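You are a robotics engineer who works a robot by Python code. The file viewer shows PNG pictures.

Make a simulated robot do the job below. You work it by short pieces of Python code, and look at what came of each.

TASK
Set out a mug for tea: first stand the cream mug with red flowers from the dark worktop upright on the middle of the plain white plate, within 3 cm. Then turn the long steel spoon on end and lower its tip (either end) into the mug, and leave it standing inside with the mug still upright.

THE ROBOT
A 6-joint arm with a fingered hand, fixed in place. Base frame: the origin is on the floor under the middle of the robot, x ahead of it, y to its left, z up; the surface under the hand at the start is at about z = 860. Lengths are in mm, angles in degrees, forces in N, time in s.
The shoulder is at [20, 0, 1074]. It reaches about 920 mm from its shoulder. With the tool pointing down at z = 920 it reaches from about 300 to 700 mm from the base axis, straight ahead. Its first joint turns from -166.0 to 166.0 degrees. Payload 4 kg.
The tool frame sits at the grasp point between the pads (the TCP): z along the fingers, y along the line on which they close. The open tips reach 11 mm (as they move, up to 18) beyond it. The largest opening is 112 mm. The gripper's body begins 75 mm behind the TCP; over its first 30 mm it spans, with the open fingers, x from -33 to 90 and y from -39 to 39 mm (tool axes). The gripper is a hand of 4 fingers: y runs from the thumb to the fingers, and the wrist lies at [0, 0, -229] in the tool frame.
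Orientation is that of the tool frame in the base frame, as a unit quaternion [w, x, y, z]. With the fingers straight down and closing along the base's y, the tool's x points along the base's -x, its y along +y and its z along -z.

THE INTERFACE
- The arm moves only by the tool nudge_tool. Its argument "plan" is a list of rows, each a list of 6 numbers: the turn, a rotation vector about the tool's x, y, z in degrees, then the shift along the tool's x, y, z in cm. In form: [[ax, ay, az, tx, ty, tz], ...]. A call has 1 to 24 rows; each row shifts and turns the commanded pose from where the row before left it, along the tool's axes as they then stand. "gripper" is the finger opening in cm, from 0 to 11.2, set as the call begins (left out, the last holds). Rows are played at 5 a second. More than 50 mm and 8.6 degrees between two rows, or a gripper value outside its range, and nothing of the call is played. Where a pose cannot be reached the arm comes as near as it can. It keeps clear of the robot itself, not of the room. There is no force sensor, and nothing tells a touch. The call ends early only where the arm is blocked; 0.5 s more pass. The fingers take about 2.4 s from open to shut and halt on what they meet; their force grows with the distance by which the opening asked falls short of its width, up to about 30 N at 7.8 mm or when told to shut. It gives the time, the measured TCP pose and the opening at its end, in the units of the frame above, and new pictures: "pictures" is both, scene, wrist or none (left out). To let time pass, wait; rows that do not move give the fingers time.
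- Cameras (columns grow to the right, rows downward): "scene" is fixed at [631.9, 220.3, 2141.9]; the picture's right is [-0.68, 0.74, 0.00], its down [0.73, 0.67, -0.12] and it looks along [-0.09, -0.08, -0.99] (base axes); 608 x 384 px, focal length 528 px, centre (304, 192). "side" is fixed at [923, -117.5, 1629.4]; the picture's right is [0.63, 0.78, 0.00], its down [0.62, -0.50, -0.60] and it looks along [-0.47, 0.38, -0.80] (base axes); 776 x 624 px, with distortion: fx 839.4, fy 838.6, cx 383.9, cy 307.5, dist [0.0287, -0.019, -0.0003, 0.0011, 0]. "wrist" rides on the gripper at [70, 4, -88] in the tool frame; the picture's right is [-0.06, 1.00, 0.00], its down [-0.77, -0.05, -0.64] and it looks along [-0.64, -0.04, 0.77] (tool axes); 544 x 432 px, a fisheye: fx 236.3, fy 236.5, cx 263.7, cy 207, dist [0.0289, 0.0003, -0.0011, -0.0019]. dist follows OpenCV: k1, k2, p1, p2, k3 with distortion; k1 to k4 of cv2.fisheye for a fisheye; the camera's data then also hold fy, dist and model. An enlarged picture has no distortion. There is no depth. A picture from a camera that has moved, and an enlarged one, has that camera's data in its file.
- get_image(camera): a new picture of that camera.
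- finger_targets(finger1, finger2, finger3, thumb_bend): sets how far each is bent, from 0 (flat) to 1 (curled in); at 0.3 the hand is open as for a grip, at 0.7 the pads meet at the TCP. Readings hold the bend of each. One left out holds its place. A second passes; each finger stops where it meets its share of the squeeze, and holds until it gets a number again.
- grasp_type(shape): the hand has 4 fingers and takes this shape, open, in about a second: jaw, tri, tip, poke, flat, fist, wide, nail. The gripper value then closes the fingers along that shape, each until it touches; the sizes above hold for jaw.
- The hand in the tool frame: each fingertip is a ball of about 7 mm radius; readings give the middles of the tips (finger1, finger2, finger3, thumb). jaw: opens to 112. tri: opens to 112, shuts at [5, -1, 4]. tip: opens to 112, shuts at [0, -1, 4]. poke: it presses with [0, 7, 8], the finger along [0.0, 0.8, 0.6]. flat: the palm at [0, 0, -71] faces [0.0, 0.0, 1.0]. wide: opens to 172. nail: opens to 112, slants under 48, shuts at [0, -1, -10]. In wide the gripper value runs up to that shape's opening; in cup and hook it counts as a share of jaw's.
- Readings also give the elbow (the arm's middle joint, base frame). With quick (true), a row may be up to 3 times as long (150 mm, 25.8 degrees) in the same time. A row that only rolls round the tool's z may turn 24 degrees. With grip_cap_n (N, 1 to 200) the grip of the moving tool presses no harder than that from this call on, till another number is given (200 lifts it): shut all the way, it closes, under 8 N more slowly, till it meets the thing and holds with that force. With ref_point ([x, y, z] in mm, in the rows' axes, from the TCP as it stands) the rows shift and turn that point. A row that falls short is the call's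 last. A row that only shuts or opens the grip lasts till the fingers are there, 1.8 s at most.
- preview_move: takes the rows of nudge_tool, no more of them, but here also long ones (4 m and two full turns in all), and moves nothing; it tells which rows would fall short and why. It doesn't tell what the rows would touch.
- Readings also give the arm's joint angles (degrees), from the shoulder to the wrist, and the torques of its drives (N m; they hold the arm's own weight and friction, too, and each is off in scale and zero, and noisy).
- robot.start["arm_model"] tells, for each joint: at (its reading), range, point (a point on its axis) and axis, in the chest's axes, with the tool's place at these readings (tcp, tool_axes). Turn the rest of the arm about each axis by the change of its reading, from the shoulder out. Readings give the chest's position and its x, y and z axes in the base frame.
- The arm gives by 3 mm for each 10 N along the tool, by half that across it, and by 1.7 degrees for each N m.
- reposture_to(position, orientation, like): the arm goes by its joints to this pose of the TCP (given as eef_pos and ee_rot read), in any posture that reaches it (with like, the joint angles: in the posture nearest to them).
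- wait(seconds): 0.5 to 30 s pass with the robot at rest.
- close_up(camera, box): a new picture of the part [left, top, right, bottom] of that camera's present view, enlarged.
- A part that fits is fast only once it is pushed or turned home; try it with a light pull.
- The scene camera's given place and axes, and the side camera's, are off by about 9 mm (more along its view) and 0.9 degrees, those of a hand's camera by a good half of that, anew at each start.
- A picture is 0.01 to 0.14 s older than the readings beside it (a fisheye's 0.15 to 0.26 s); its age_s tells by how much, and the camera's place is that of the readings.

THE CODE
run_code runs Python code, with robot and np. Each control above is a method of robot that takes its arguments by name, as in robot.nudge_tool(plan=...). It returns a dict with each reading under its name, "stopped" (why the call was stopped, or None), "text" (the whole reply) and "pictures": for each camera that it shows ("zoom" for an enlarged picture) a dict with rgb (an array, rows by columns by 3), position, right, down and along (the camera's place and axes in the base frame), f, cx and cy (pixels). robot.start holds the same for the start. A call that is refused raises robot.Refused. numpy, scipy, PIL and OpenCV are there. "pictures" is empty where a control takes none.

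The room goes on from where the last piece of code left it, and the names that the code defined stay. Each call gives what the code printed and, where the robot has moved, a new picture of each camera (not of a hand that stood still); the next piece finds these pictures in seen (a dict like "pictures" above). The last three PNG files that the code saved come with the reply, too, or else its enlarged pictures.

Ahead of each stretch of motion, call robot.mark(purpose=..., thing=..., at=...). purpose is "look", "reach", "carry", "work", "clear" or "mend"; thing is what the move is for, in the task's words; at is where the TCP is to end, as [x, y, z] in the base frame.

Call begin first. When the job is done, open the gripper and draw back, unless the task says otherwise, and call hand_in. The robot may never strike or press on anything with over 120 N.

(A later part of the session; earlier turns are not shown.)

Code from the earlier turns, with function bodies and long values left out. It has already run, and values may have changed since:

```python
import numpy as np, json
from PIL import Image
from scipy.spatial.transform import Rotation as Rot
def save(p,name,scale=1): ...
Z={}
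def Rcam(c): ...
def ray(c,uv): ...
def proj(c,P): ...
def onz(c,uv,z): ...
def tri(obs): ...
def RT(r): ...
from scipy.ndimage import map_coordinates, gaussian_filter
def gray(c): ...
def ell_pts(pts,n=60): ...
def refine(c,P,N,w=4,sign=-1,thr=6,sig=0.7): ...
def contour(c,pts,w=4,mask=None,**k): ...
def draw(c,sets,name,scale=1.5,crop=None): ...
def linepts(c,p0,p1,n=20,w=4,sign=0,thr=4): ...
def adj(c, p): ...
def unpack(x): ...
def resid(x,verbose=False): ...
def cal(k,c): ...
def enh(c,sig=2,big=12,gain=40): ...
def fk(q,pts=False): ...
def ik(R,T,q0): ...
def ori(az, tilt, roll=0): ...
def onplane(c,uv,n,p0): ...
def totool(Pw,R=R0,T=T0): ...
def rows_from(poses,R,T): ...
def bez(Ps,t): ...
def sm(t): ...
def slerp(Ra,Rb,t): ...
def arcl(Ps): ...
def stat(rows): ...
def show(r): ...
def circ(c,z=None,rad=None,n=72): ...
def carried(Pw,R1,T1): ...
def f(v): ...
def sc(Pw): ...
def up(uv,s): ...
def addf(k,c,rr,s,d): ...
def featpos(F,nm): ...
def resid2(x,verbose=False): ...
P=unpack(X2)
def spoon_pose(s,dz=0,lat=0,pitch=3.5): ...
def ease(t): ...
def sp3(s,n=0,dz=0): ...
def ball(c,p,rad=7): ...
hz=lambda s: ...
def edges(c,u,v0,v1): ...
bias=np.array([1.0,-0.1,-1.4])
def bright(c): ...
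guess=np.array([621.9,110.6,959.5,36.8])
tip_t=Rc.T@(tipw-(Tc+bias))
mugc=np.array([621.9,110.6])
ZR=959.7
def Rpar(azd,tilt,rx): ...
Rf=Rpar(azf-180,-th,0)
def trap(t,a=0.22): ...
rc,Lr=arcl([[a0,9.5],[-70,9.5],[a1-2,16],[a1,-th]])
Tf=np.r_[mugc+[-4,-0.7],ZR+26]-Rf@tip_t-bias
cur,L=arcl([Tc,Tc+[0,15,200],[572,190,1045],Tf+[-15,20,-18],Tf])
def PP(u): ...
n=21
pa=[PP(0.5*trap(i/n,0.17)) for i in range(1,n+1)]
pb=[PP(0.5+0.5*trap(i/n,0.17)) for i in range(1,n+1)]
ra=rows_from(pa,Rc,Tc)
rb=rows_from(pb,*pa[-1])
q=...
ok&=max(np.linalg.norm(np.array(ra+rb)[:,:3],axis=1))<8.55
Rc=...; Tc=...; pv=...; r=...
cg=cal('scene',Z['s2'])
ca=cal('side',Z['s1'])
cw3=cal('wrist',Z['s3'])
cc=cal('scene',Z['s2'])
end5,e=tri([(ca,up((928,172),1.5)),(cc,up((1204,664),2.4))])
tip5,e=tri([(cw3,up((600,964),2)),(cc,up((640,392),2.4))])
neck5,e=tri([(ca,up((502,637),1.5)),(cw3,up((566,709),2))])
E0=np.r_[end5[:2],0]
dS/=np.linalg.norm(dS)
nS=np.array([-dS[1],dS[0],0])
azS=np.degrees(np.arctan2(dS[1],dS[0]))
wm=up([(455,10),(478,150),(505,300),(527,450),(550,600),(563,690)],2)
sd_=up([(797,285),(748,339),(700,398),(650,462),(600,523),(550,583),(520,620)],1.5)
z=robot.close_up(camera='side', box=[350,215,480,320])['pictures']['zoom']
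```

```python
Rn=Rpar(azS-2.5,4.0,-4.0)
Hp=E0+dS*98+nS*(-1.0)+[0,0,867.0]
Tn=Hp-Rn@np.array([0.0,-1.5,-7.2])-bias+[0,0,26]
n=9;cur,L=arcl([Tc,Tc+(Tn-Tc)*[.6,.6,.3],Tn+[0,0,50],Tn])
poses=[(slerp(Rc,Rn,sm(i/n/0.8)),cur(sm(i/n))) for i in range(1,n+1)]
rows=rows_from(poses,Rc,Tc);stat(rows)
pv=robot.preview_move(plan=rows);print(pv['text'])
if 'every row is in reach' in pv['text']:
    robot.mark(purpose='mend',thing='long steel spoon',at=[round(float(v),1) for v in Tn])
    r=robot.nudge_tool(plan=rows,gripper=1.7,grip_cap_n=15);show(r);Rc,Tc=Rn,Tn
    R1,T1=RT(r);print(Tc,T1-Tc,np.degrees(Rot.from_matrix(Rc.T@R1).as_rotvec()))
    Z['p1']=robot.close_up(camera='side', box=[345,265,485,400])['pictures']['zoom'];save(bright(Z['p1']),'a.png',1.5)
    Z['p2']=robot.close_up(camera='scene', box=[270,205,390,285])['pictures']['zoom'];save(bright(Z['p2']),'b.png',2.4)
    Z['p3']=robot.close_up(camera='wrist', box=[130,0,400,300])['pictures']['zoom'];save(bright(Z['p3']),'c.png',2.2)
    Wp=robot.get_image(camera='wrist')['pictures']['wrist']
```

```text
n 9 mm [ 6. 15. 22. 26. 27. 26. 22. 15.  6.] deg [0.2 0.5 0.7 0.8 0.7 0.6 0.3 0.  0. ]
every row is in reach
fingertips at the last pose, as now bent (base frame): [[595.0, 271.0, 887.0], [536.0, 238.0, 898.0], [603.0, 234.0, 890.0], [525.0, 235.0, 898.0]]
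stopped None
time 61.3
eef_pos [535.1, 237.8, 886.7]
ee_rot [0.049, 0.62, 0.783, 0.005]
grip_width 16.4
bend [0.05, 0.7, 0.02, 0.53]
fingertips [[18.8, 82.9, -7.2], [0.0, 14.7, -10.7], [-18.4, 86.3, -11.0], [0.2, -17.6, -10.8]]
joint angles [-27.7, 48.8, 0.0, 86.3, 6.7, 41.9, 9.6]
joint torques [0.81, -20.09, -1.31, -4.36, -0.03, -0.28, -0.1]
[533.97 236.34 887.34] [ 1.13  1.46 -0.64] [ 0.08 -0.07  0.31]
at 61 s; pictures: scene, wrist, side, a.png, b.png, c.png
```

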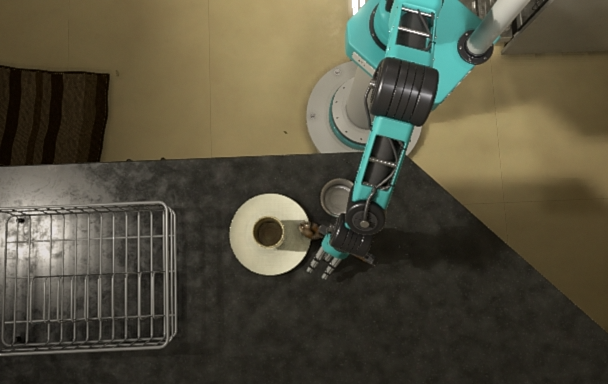

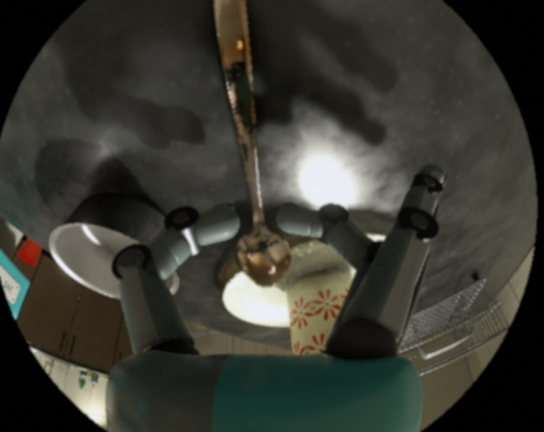

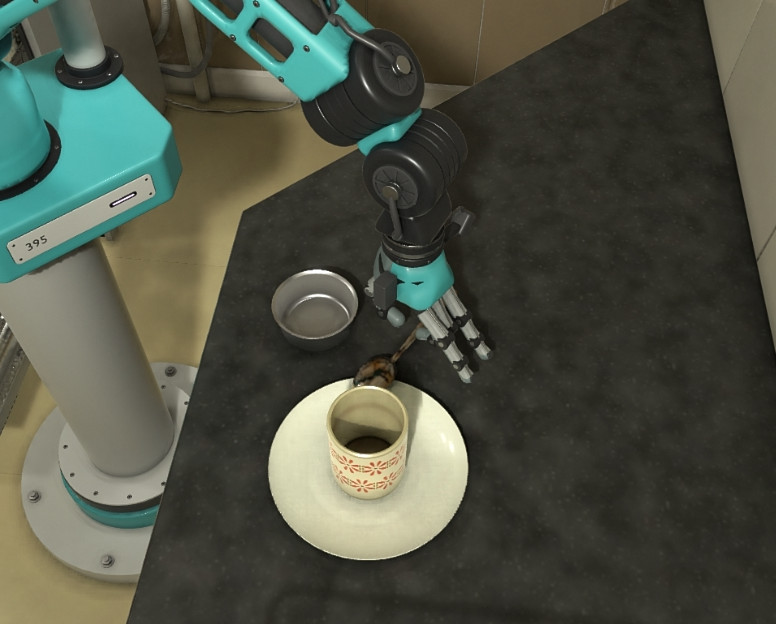

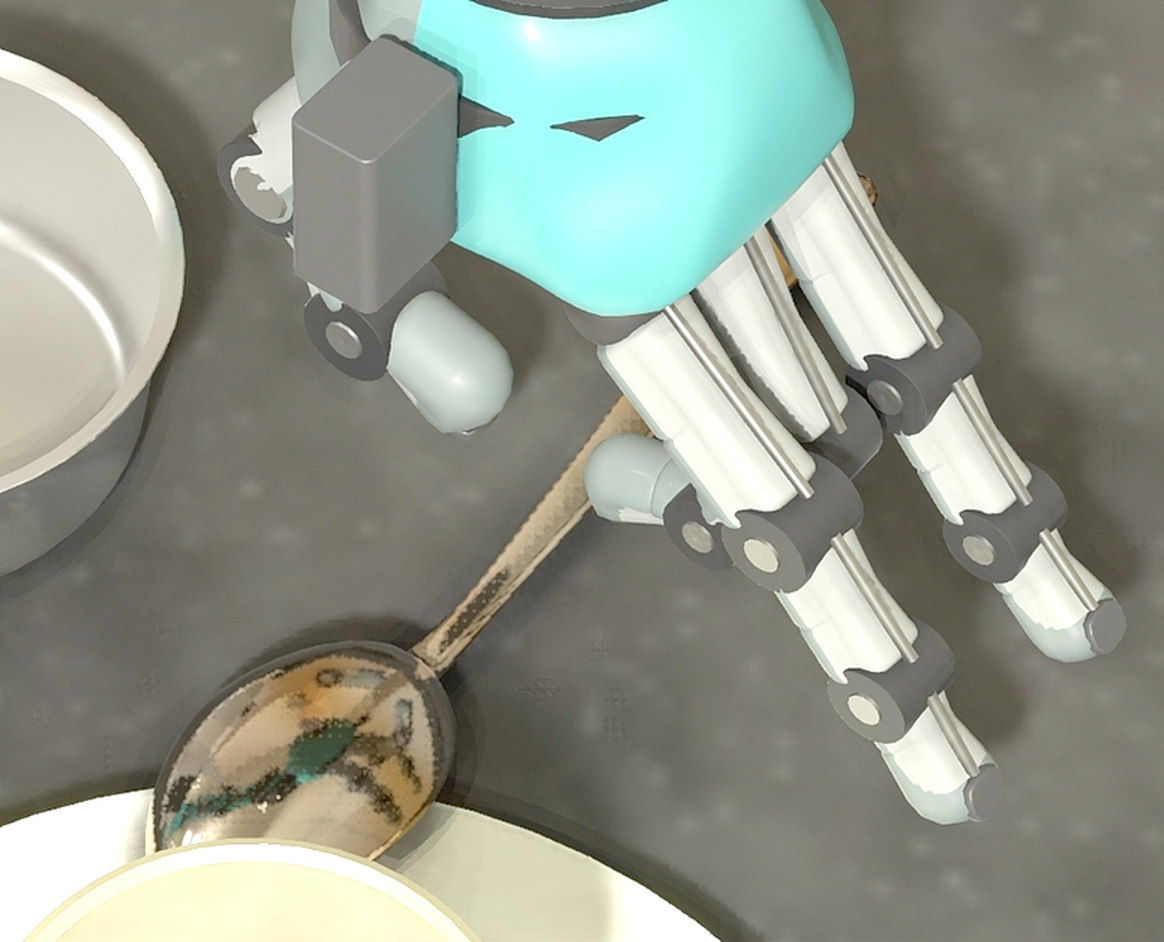

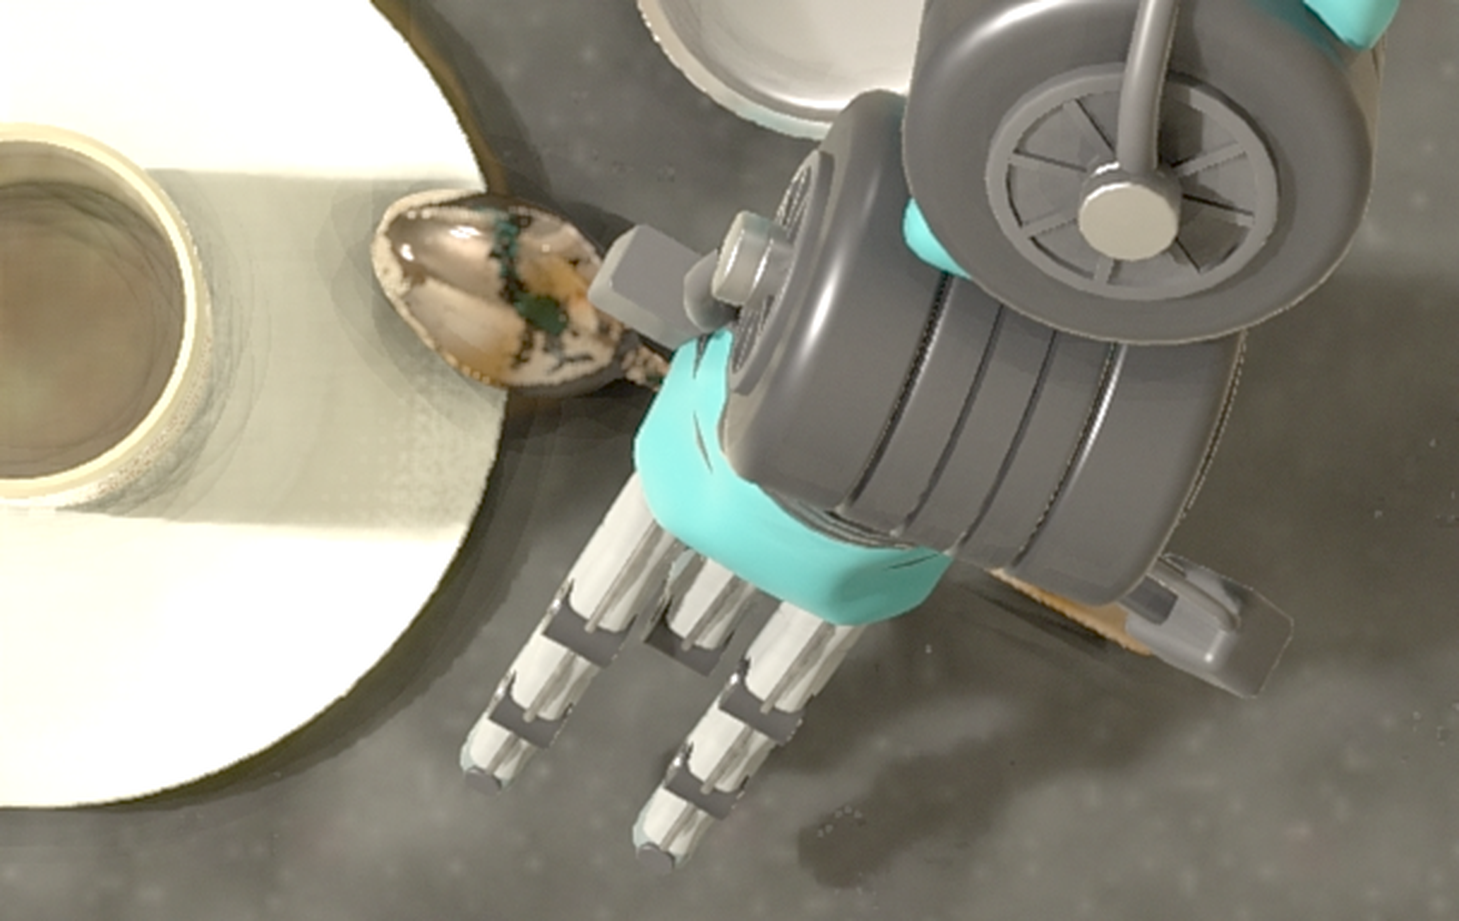

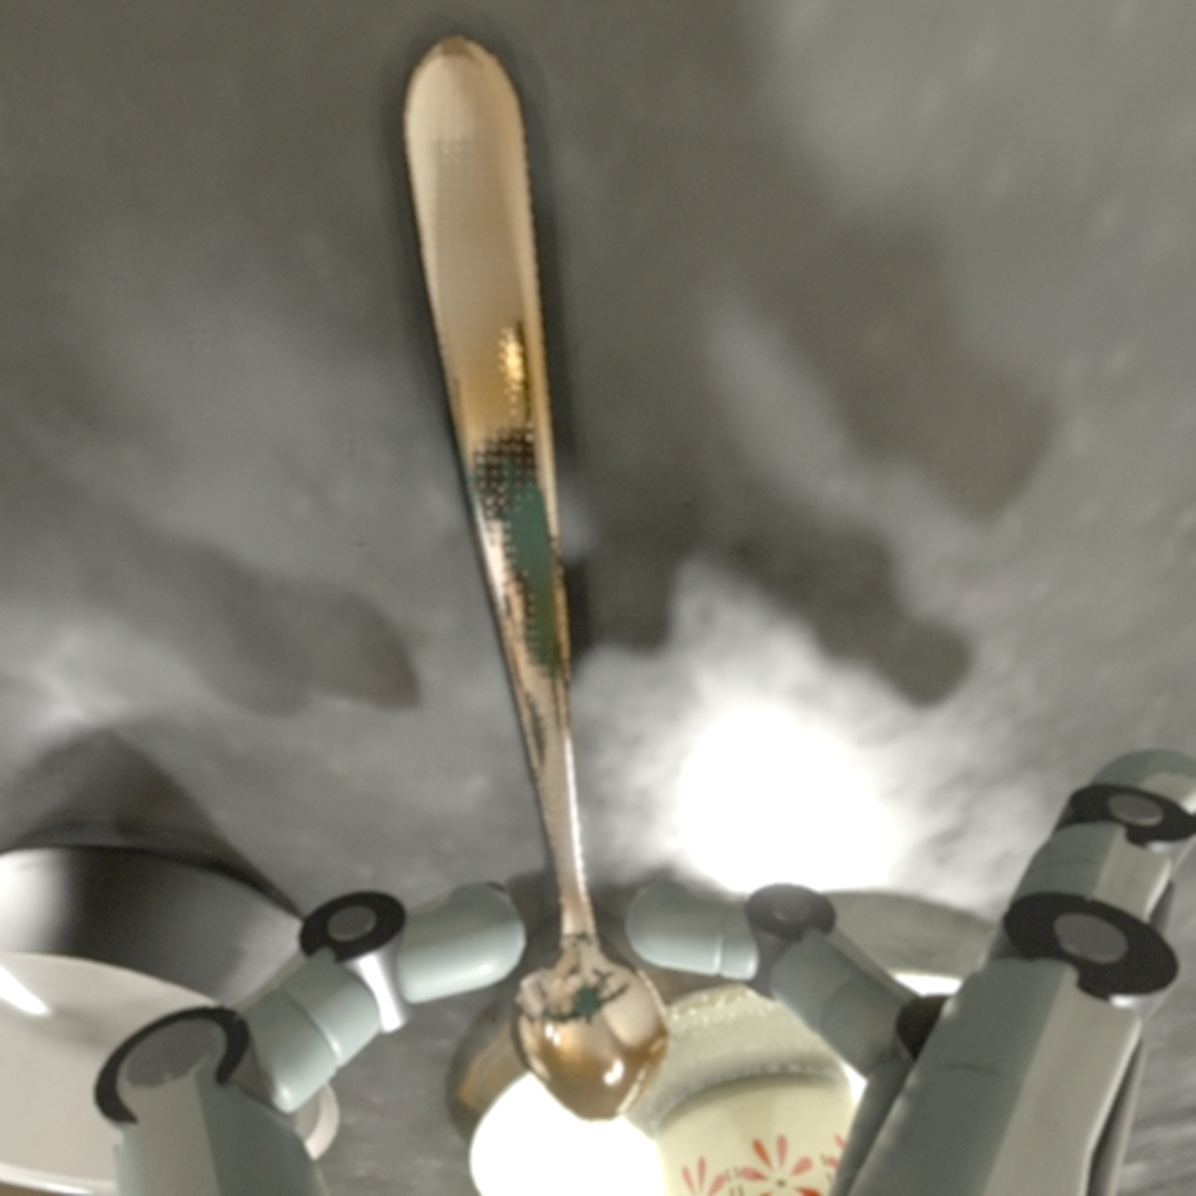

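```python
Tb=Tc+bias
tips7=np.array(r['fingertips'])@Rc.T+Tb
cs=cal('side',Z['p1']);cw=cal('wrist',Z['p3']);cc=cal('scene',Z['p2'])
print('wrist pos in tool',Rc.T@(cw['position']-Tb), Rc.T@(cal('wrist',Wp)['position']-Tb))
obs_t=up([(461,378),(627,478)],1.5);obs_w=up([(484,925),(661,917)],2.2)
print('side tips pred',proj(cs,tips7[[3,1]]),'obs',obs_t)
print('wrist tips pred',proj(cw,tips7[[3,1]]),'obs',obs_w)
for k in range(2):
    p,e=tri([(cs,obs_t[k]),(cw,obs_w[k])]);print('tip tri',sc(p),e,'model',sc(tips7[[3,1][k]]))
p,e=tri([(cs,up((425,662),1.5)),(cw,up((578,938),2.2))]);print('neck',sc(p),e)
p,e=tri([(cs,up((425,662),1.5)),(cc,up((622,356),2.4))]);print('neck scene',sc(p),e)
p,e=tri([(cw,up((455,38),2.2)),(ca,up((928,172),1.5))]);print('end',sc(p),e,sc(onz(cw,up([(455,38)],2.2),862.5)))
wm=up([(466,130),(486,300),(515,500),(538,680),(556,780),(570,870)],2.2)
qw=sc(onz(cw,wm,867));print('wrist line',qw)
print('scene edge',sc(onz(cc,up([(1000,577),(1075,617),(1145,655)],2.4),866)))
print('scene scoop',sc(onz(cc,up([(378,232),(520,196),(540,394),(450,189),(440,355)],2.4),876)))
z=robot.close_up(camera='side', box=[365,300,445,380])['pictures']['zoom'];Z['p4']=z;save(bright(z),'a.png',2)
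z=robot.close_up(camera='wrist', box=[215,150,305,250])['pictures']['zoom'];Z['p5']=z;save(bright(z),'b.png',2)
```

```text
wrist pos in tool [ 75.99   6.95 -90.76] [ 75.99   6.95 -90.76]
side tips pred [[300.59 257.68]
 [412.79 322.15]] obs [[307.17 251.83]
 [417.83 318.5 ]]
wrist tips pred [[213.78 425.96]
 [300.86 423.21]] obs [[219.73 420.18]
 [300.18 416.55]]
tip tri [[ 94.76 -15.73 895.4 ]] [1.2, 1.2] model [[ 96.92 -17.28 895.45]]
tip tri [[ 96.1   14.87 896.37]] [0.0, 0.0] model [[ 98.37  14.92 897.61]]
neck [[127.46  -0.77 870.38]] [0.1, 0.1]
neck scene [[131.02   0.41 876.03]] [1.1, 1.1]
end [[ -1.59   0.5  857.91]] [0.5, 0.5] [[ -0.64   0.31 862.5 ]]
wrist line [[  5.94   0.28 867.  ]
 [ 19.02  -0.28 867.  ]
 [ 39.79  -0.41 867.  ]
 [ 66.41  -1.08 867.  ]
 [ 86.56  -0.61 867.  ]
 [109.57  -0.54 867.  ]]
scene edge [[ 39.35   4.65 866.  ]
 [ 21.52   5.08 866.  ]
 [  4.85   5.6  866.  ]]
scene scoop [[189.17  -0.79 876.  ]
 [165.81 -21.06 876.  ]
 [143.41  14.34 876.  ]
 [179.68 -15.74 876.  ]
 [165.87  16.47 876.  ]]
at 61 s; pictures: a.png, b.png
```

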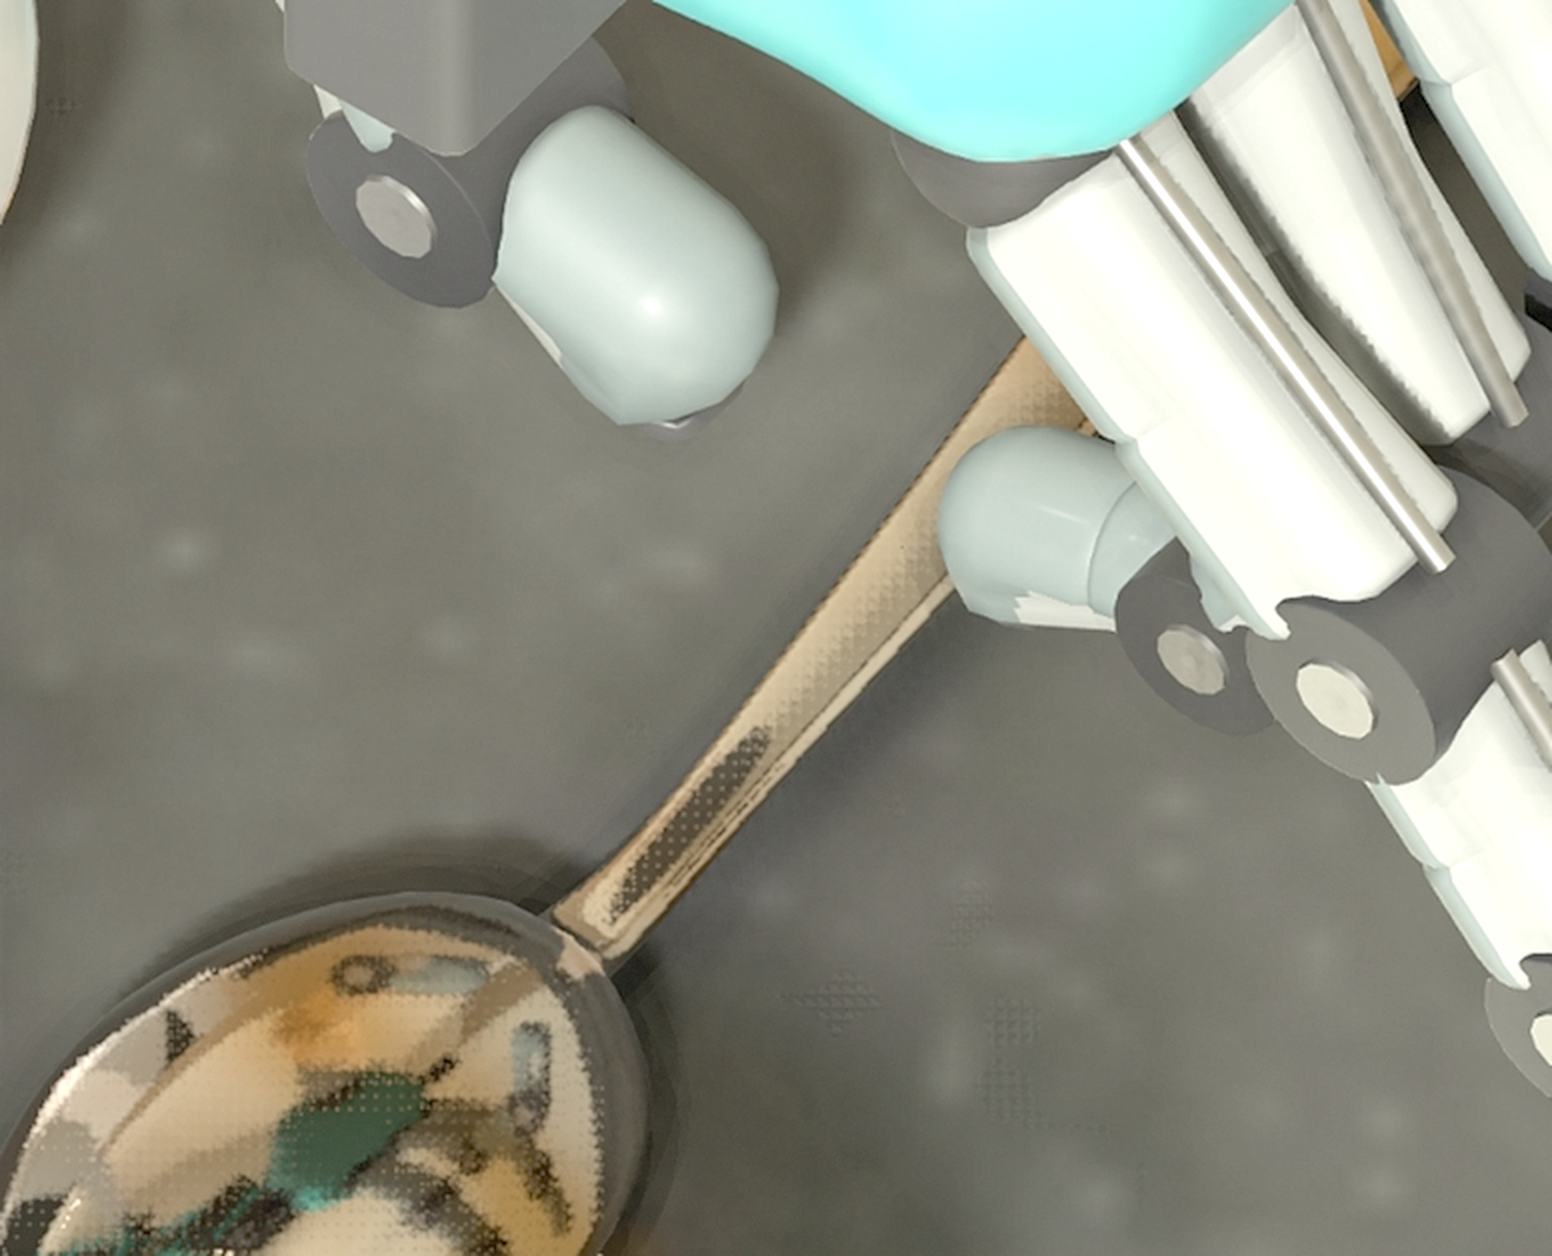

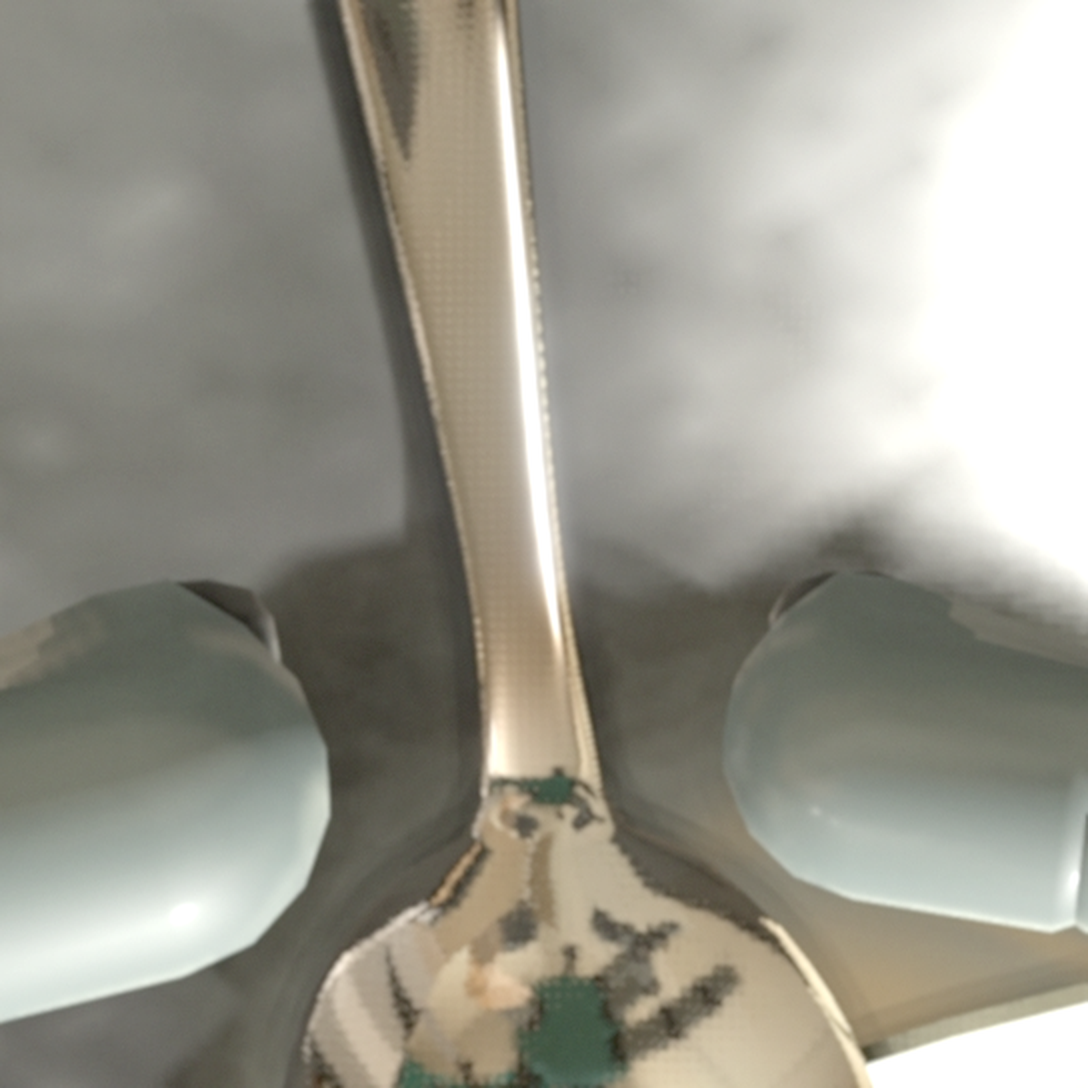

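```python
c4_=cal('side',Z['p4']);c5_=cal('wrist',Z['p5'])
def mid_edges(c,pts,d,w):
    out=[]
    g=gaussian_filter(c['rgb'].astype(float),(1,1,0));g=g[:,:,0]-0.75*g[:,:,2]
    d=np.array(d,float);d/=np.linalg.norm(d);s=np.arange(-w,w,.1)
    for p in pts:
        q=np.array(p)+s[:,None]*d;v=map_coordinates(g,[q[:,1],q[:,0]],order=1)
        bg=np.r_[v[:20],v[-20:]].mean();m=np.where(v>bg+0.3*(np.percentile(v,85)-bg))[0]
        out.append((q[m[0]],q[m[-1]]))
    return np.array(out)
ed=mid_edges(c4_,up([(900,570),(850,632),(800,692),(750,750),(700,810),(650,868),(610,912)],2),(0.76,0.65),32)
print(sc(onplane(c4_,ed.mean(1),nS,E0+nS*-0.7))[:,[0,2]].T)
print('junction',sc(onplane(c4_,up([(583,936)],2),nS,E0+nS*-0.7)))
ew=mid_edges(c5_,up([(440,50),(462,200),(483,350),(506,500),(528,650),(541,760)],2),(1,-0.12),62)
print(sc(onz(c5_,ew.mean(1),866)));print('widths',np.linalg.norm(onz(c5_,ew[:,0],866)-onz(c5_,ew[:,1],866),axis=1))
print('neck',sc(tri([(c4_,up((583,936),2)),(c5_,up((541,778),2))])[0]),tri([(c4_,up((583,936),2)),(c5_,up((541,778),2))])[1])
for nm,a,b in (('thumb',(665,305),(130,775)),('f2',(1030,518),(890,735))):
    p,e=tri([(c4_,up(a,2)),(c5_,up(b,2))]);print(nm,sc(p),e)
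print('model',sc(tips7[[3,1]]))
a=draw(Z['p4'],[ed.reshape(-1,2)],None,1.5);Image.fromarray(a).save('a.png')
draw(Z['p5'],[ew.reshape(-1,2)],'b.png',1.7)
```

```text
[[ 87.16  93.62  99.93 106.05 112.26 118.52 123.64]
 [867.24 867.32 867.44 867.49 867.57 868.09 869.11]]
junction [[126.95  -0.7  870.21]]
[[ 79.22  -0.48 866.  ]
 [ 87.83  -0.27 866.  ]
 [ 97.34  -0.33 866.  ]
 [107.91  -0.27 866.  ]
 [119.73  -0.46 866.  ]
 [129.28  -0.65 866.  ]]
widths [8.01 6.78 6.74 5.91 6.02 7.13]
neck [[126.76  -0.66 869.88]] [0.2, 0.2]
thumb [[ 95.08 -16.53 896.06]] [0.2, 0.2]
f2 [[ 96.45  15.56 897.85]] [0.8, 0.8]
model [[ 96.92 -17.28 895.45]
 [ 98.37  14.92 897.61]]
at 61 s; pictures: a.png, b.png
```

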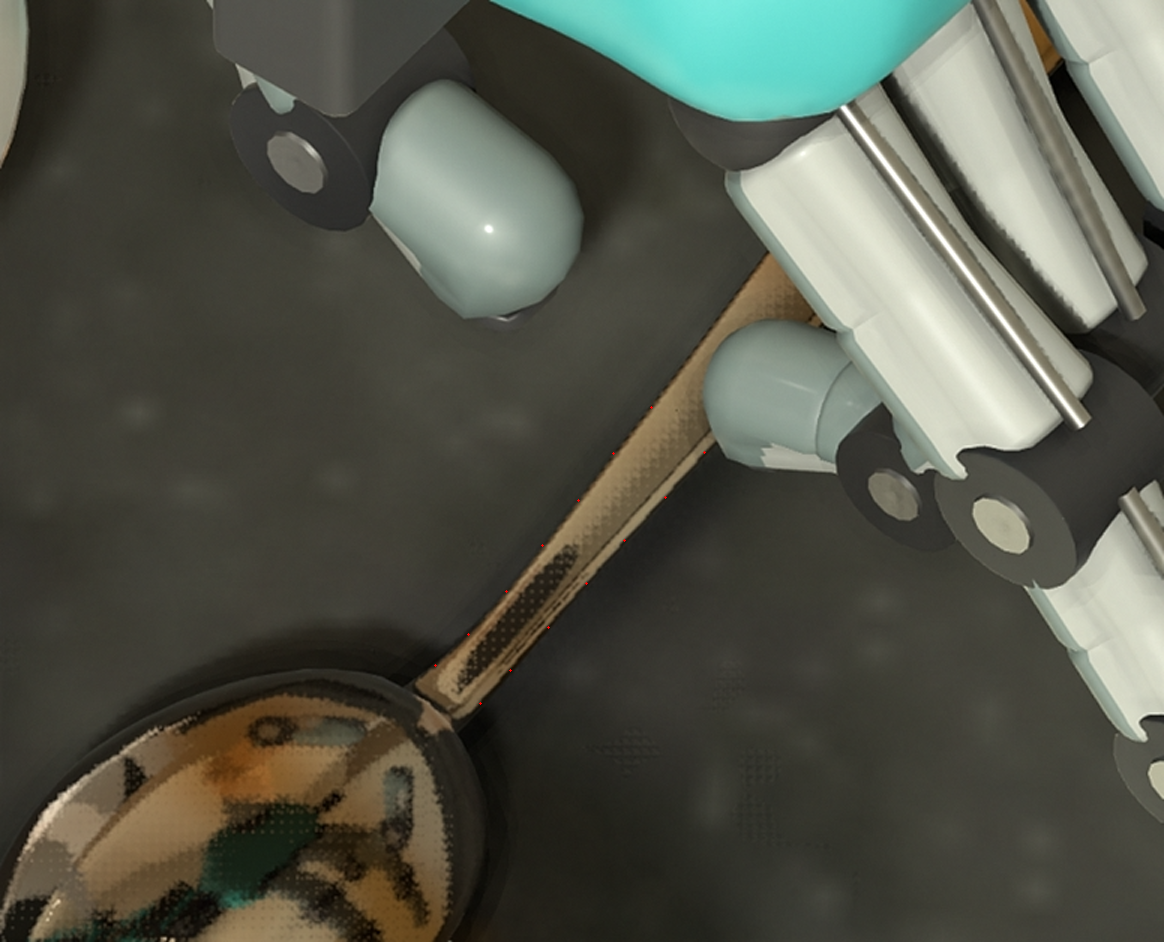

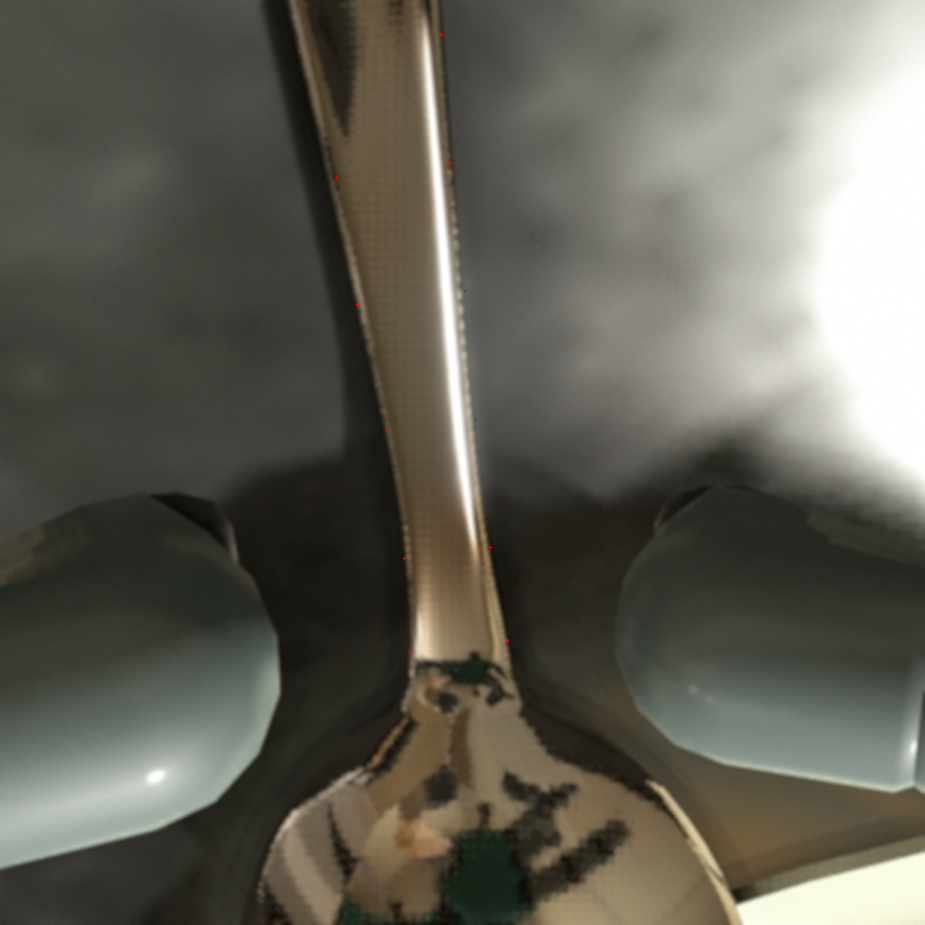

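```python
Tn=Tc+dS*3.0+nS*(-0.3)+[0,0,-26.1]
poses=[(Rc,Tc+(Tn-Tc)*s_) for s_ in (0.15,0.45,0.75,0.93,1)]
rows=rows_from(poses,Rc,Tc)
robot.mark(purpose='mend',thing='long steel spoon',at=[round(float(v),1) for v in Tn])
r=robot.nudge_tool(plan=rows);Tc=Tn;show(r)
R1,T1=RT(r);print(Tc,T1-Tc)
Z['p4']=robot.close_up(camera='side', box=[365,300,445,380])['pictures']['zoom'];save(bright(Z['p4']),'a.png',2)
Z['p5']=robot.close_up(camera='wrist', box=[215,175,305,275])['pictures']['zoom'];save(bright(Z['p5']),'b.png',2)
```

```text
stopped None
time 62.8
eef_pos [535.4, 233.1, 859.9]
ee_rot [0.049, 0.62, 0.783, 0.005]
grip_width 16.4
bend [0.05, 0.7, 0.02, 0.53]
fingertips [[18.8, 82.9, -7.2], [0.0, 14.7, -10.7], [-18.4, 86.3, -11.0], [0.2, -17.6, -10.8]]
joint angles [-27.2, 51.3, 0.0, 87.1, 6.3, 38.6, 9.7]
joint torques [0.41, -19.62, -1.38, -4.63, 0.02, -0.31, -0.08]
[534.5  233.37 861.24] [ 0.9  -0.27 -1.34]
at 63 s; pictures: scene, wrist, side, a.png, b.png
```

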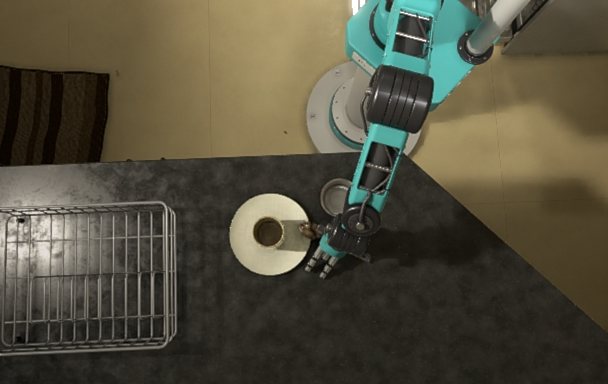

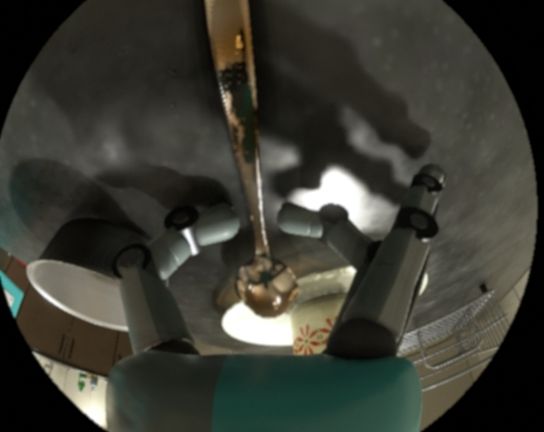

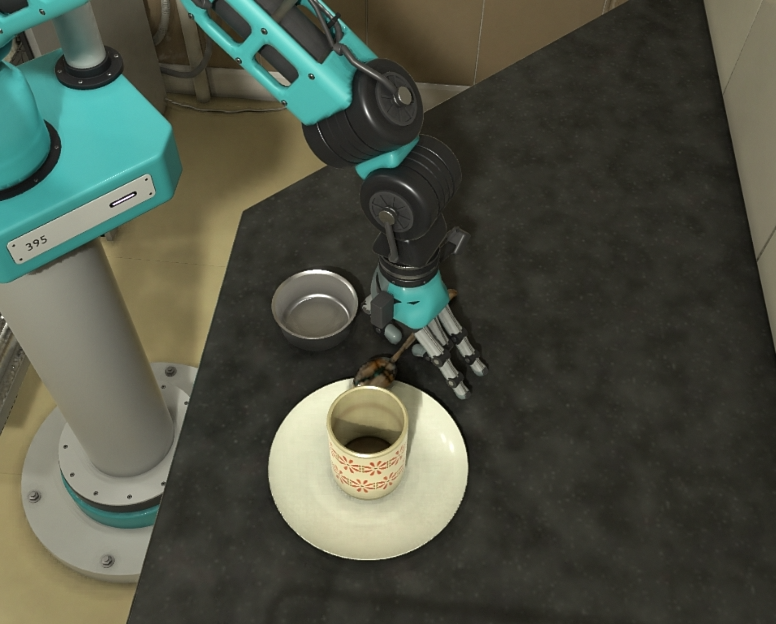

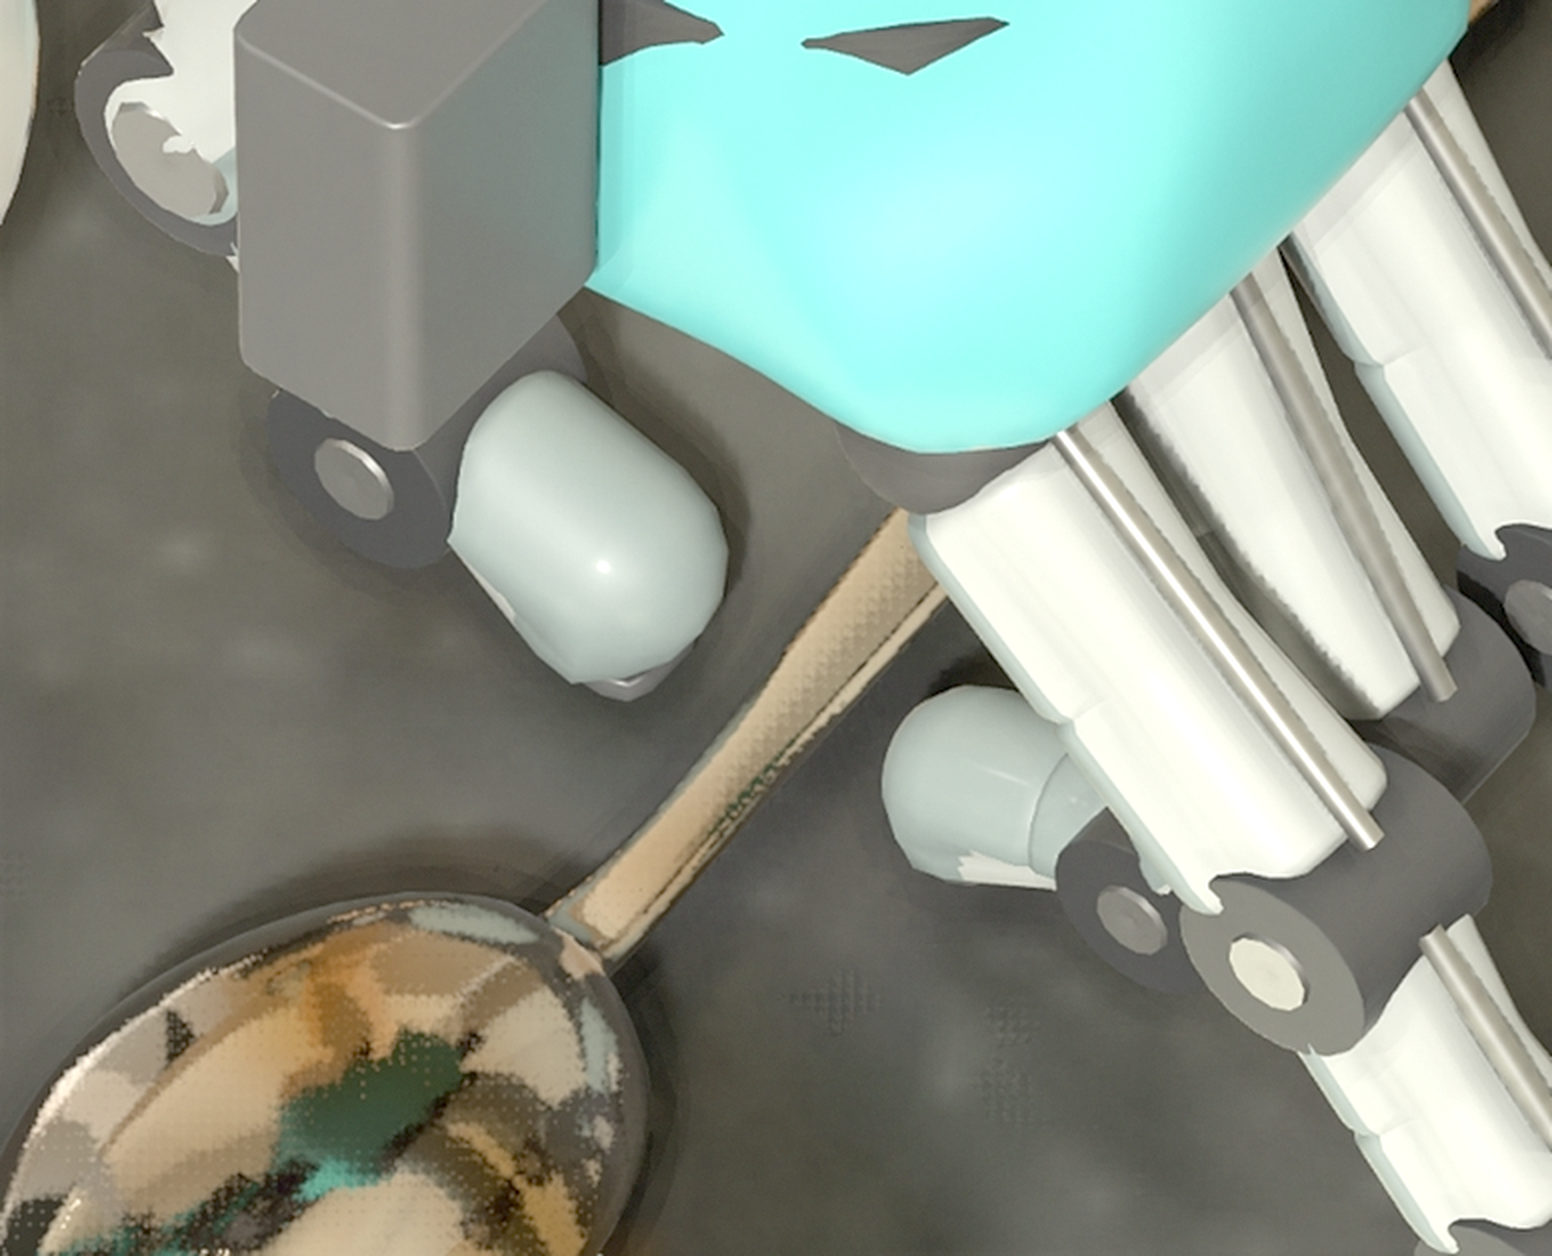

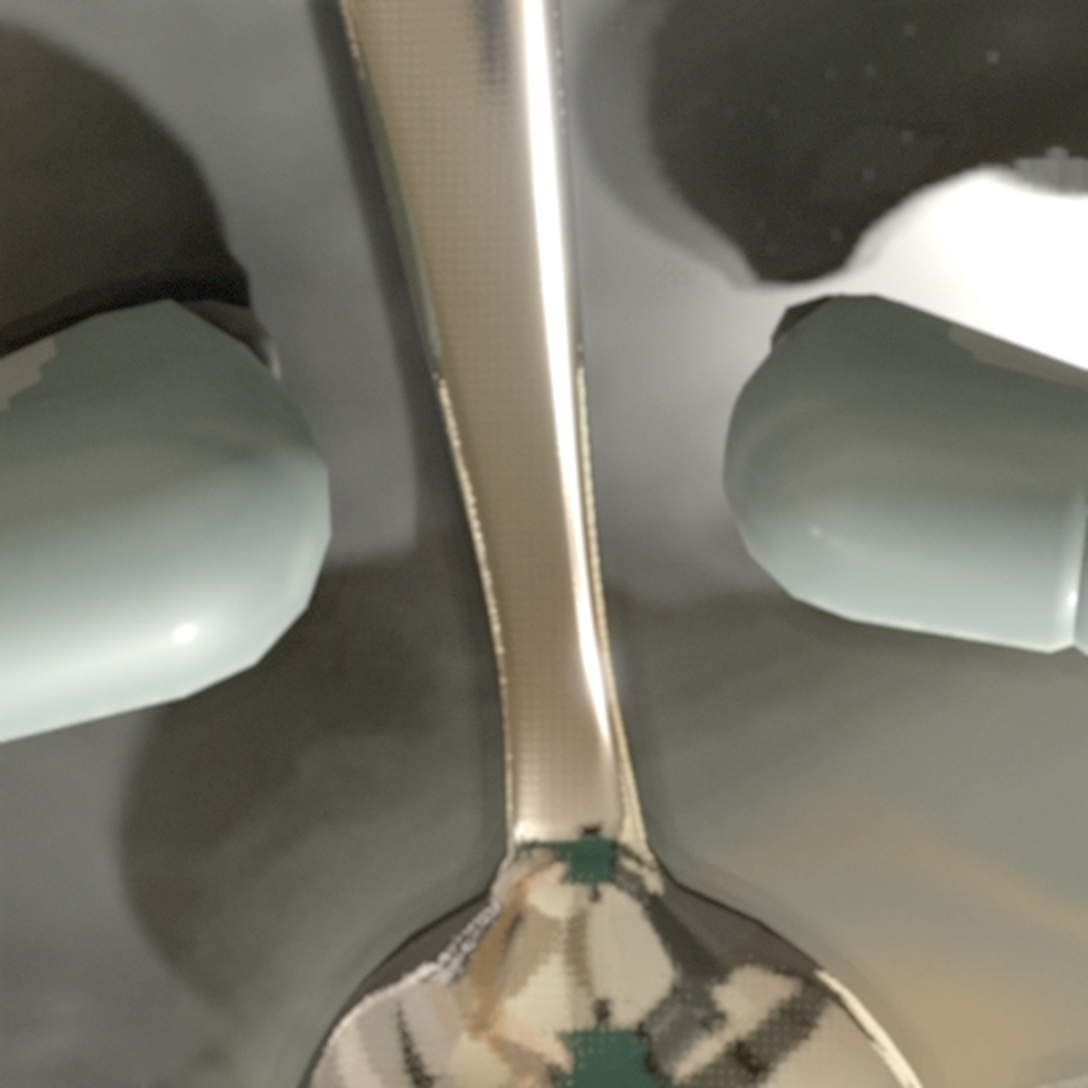

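```python
c4_=cal('side',Z['p4']);c5_=cal('wrist',Z['p5'])
pn,e=tri([(c4_,up((583,936),2)),(c5_,up((580,838),2))]);print('neck',sc(pn),e)
tt=[]
for nm,a,b in (('thumb',(616,566),(130,495)),('f2',(974,778),(890,458))):
    p,e=tri([(c4_,up(a,2)),(c5_,up(b,2))]);print(nm,sc(p),e);tt.append(p)
dz=(tt[0][2]+tt[1][2])/2-(pn[2]-2.5);print('tip centres above handle middle',dz)
if 2.3<dz<4.6:
    robot.mark(purpose='mend',thing='long steel spoon',at=[round(float(v),1) for v in Tc])
    r=robot.nudge_tool(plan=[[0]*6]*2,gripper=0,grip_cap_n=6);show(r)
    R1,T1=RT(r);print(T1-Tc)
    Z['p4']=robot.close_up(camera='side', box=[365,300,445,380])['pictures']['zoom'];save(bright(Z['p4']),'a.png',2)
    Z['p5']=robot.close_up(camera='wrist', box=[215,175,305,275])['pictures']['zoom'];save(bright(Z['p5']),'b.png',2)
```

```text
neck [[126.68   0.71 869.72]] [1.5, 1.5]
thumb [[ 99.21 -16.02 868.41]] [1.1, 1.1]
f2 [[100.35  16.1  870.6 ]] [1.9, 1.9]
tip centres above handle middle 2.287334089564524
at 63 s; pictures: none, as the robot has not moved
```

```python
print(Rc.T@(c5_['position']-(Tc+bias)))
for off in ([75.99,6.95,-90.76],[75.5,6.5,-90.5],[75.0,7.0,-91.5]):
    c6=dict(c5_);c6['position']=Tc+bias+Rc@np.array(off)
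    pn,e=tri([(c4_,up((583,936),2)),(c6,up((580,838),2))]);tt=[];es=[e]
    for nm,a,b in (('thumb',(616,566),(130,495)),('f2',(974,778),(890,458))):
        p,e=tri([(c4_,up(a,2)),(c6,up(b,2))]);tt.append(p);es.append(e)
    ew=up([(497,300),(512,400),(529,500)],2)
    hn=sc(onz(c6,ew,867.3))
    hz_=sc(onplane(c4_,ed.mean(1)[1:4],nS,E0+nS*hn[:,1].mean()))
    print('neck',sc(pn)[0],'tips',sc(np.array(tt)).ravel(),es,'handle n',hn[:,1].mean().round(2),'z',hz_[:,2].mean().round(2))
```

```text
[ 74.74   8.67 -88.35]
neck [126.98  -0.2  870.27] tips [ 99.22 -17.16 868.71 100.63  15.35 870.81] [[0.5, 0.5], [0.1, 0.1], [1.1, 1.1]] handle n 0.12 z 869.7
neck [126.98  -0.42 870.28] tips [ 99.26 -17.32 868.82 100.69  15.09 870.84] [[0.2, 0.2], [0.3, 0.3], [0.8, 0.8]] handle n -0.32 z 868.48
neck [127.53  -0.04 871.28] tips [ 99.81 -16.95 869.78 101.25  15.47 871.82] [[0.3, 0.3], [0.3, 0.3], [0.9, 0.9]] handle n 0.03 z 869.45
at 63 s; pictures: none, as the robot has not moved
```

```python
Tn=Tc+[0,0,0.9]
rows=rows_from([(Rc,Tn)]*6,Rc,Tc)
robot.mark(purpose='mend',thing='long steel spoon',at=[round(float(v),1) for v in Tn])
r=robot.nudge_tool(plan=rows,gripper=0,grip_cap_n=6);Tc=Tn;show(r)
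R1,T1=RT(r);print(T1-Tc)
Z['p4']=robot.close_up(camera='side', box=[365,300,445,380])['pictures']['zoom'];save(bright(Z['p4']),'a.png',2)
Z['p5']=robot.close_up(camera='wrist', box=[215,175,305,275])['pictures']['zoom'];save(bright(Z['p5']),'b.png',2)
```

```text
stopped None
time 65.2
eef_pos [537.2, 234.0, 861.7]
ee_rot [0.05, 0.619, 0.784, 0.006]
grip_width 1.6
bend [0.21, 0.75, 0.25, 0.93]
fingertips [[18.7, 70.4, 0.4], [-0.1, 5.8, -10.7], [-18.9, 67.5, 2.0], [0.3, -10.3, -11.6]]
joint angles [-27.1, 51.1, 0.0, 87.1, 6.3, 38.5, 9.6]
joint torques [0.65, -18.47, -1.32, -2.99, -0.07, 0.04, -0.08]
[ 2.7   0.63 -0.44]
at 65 s; pictures: scene, wrist, side, a.png, b.png
```

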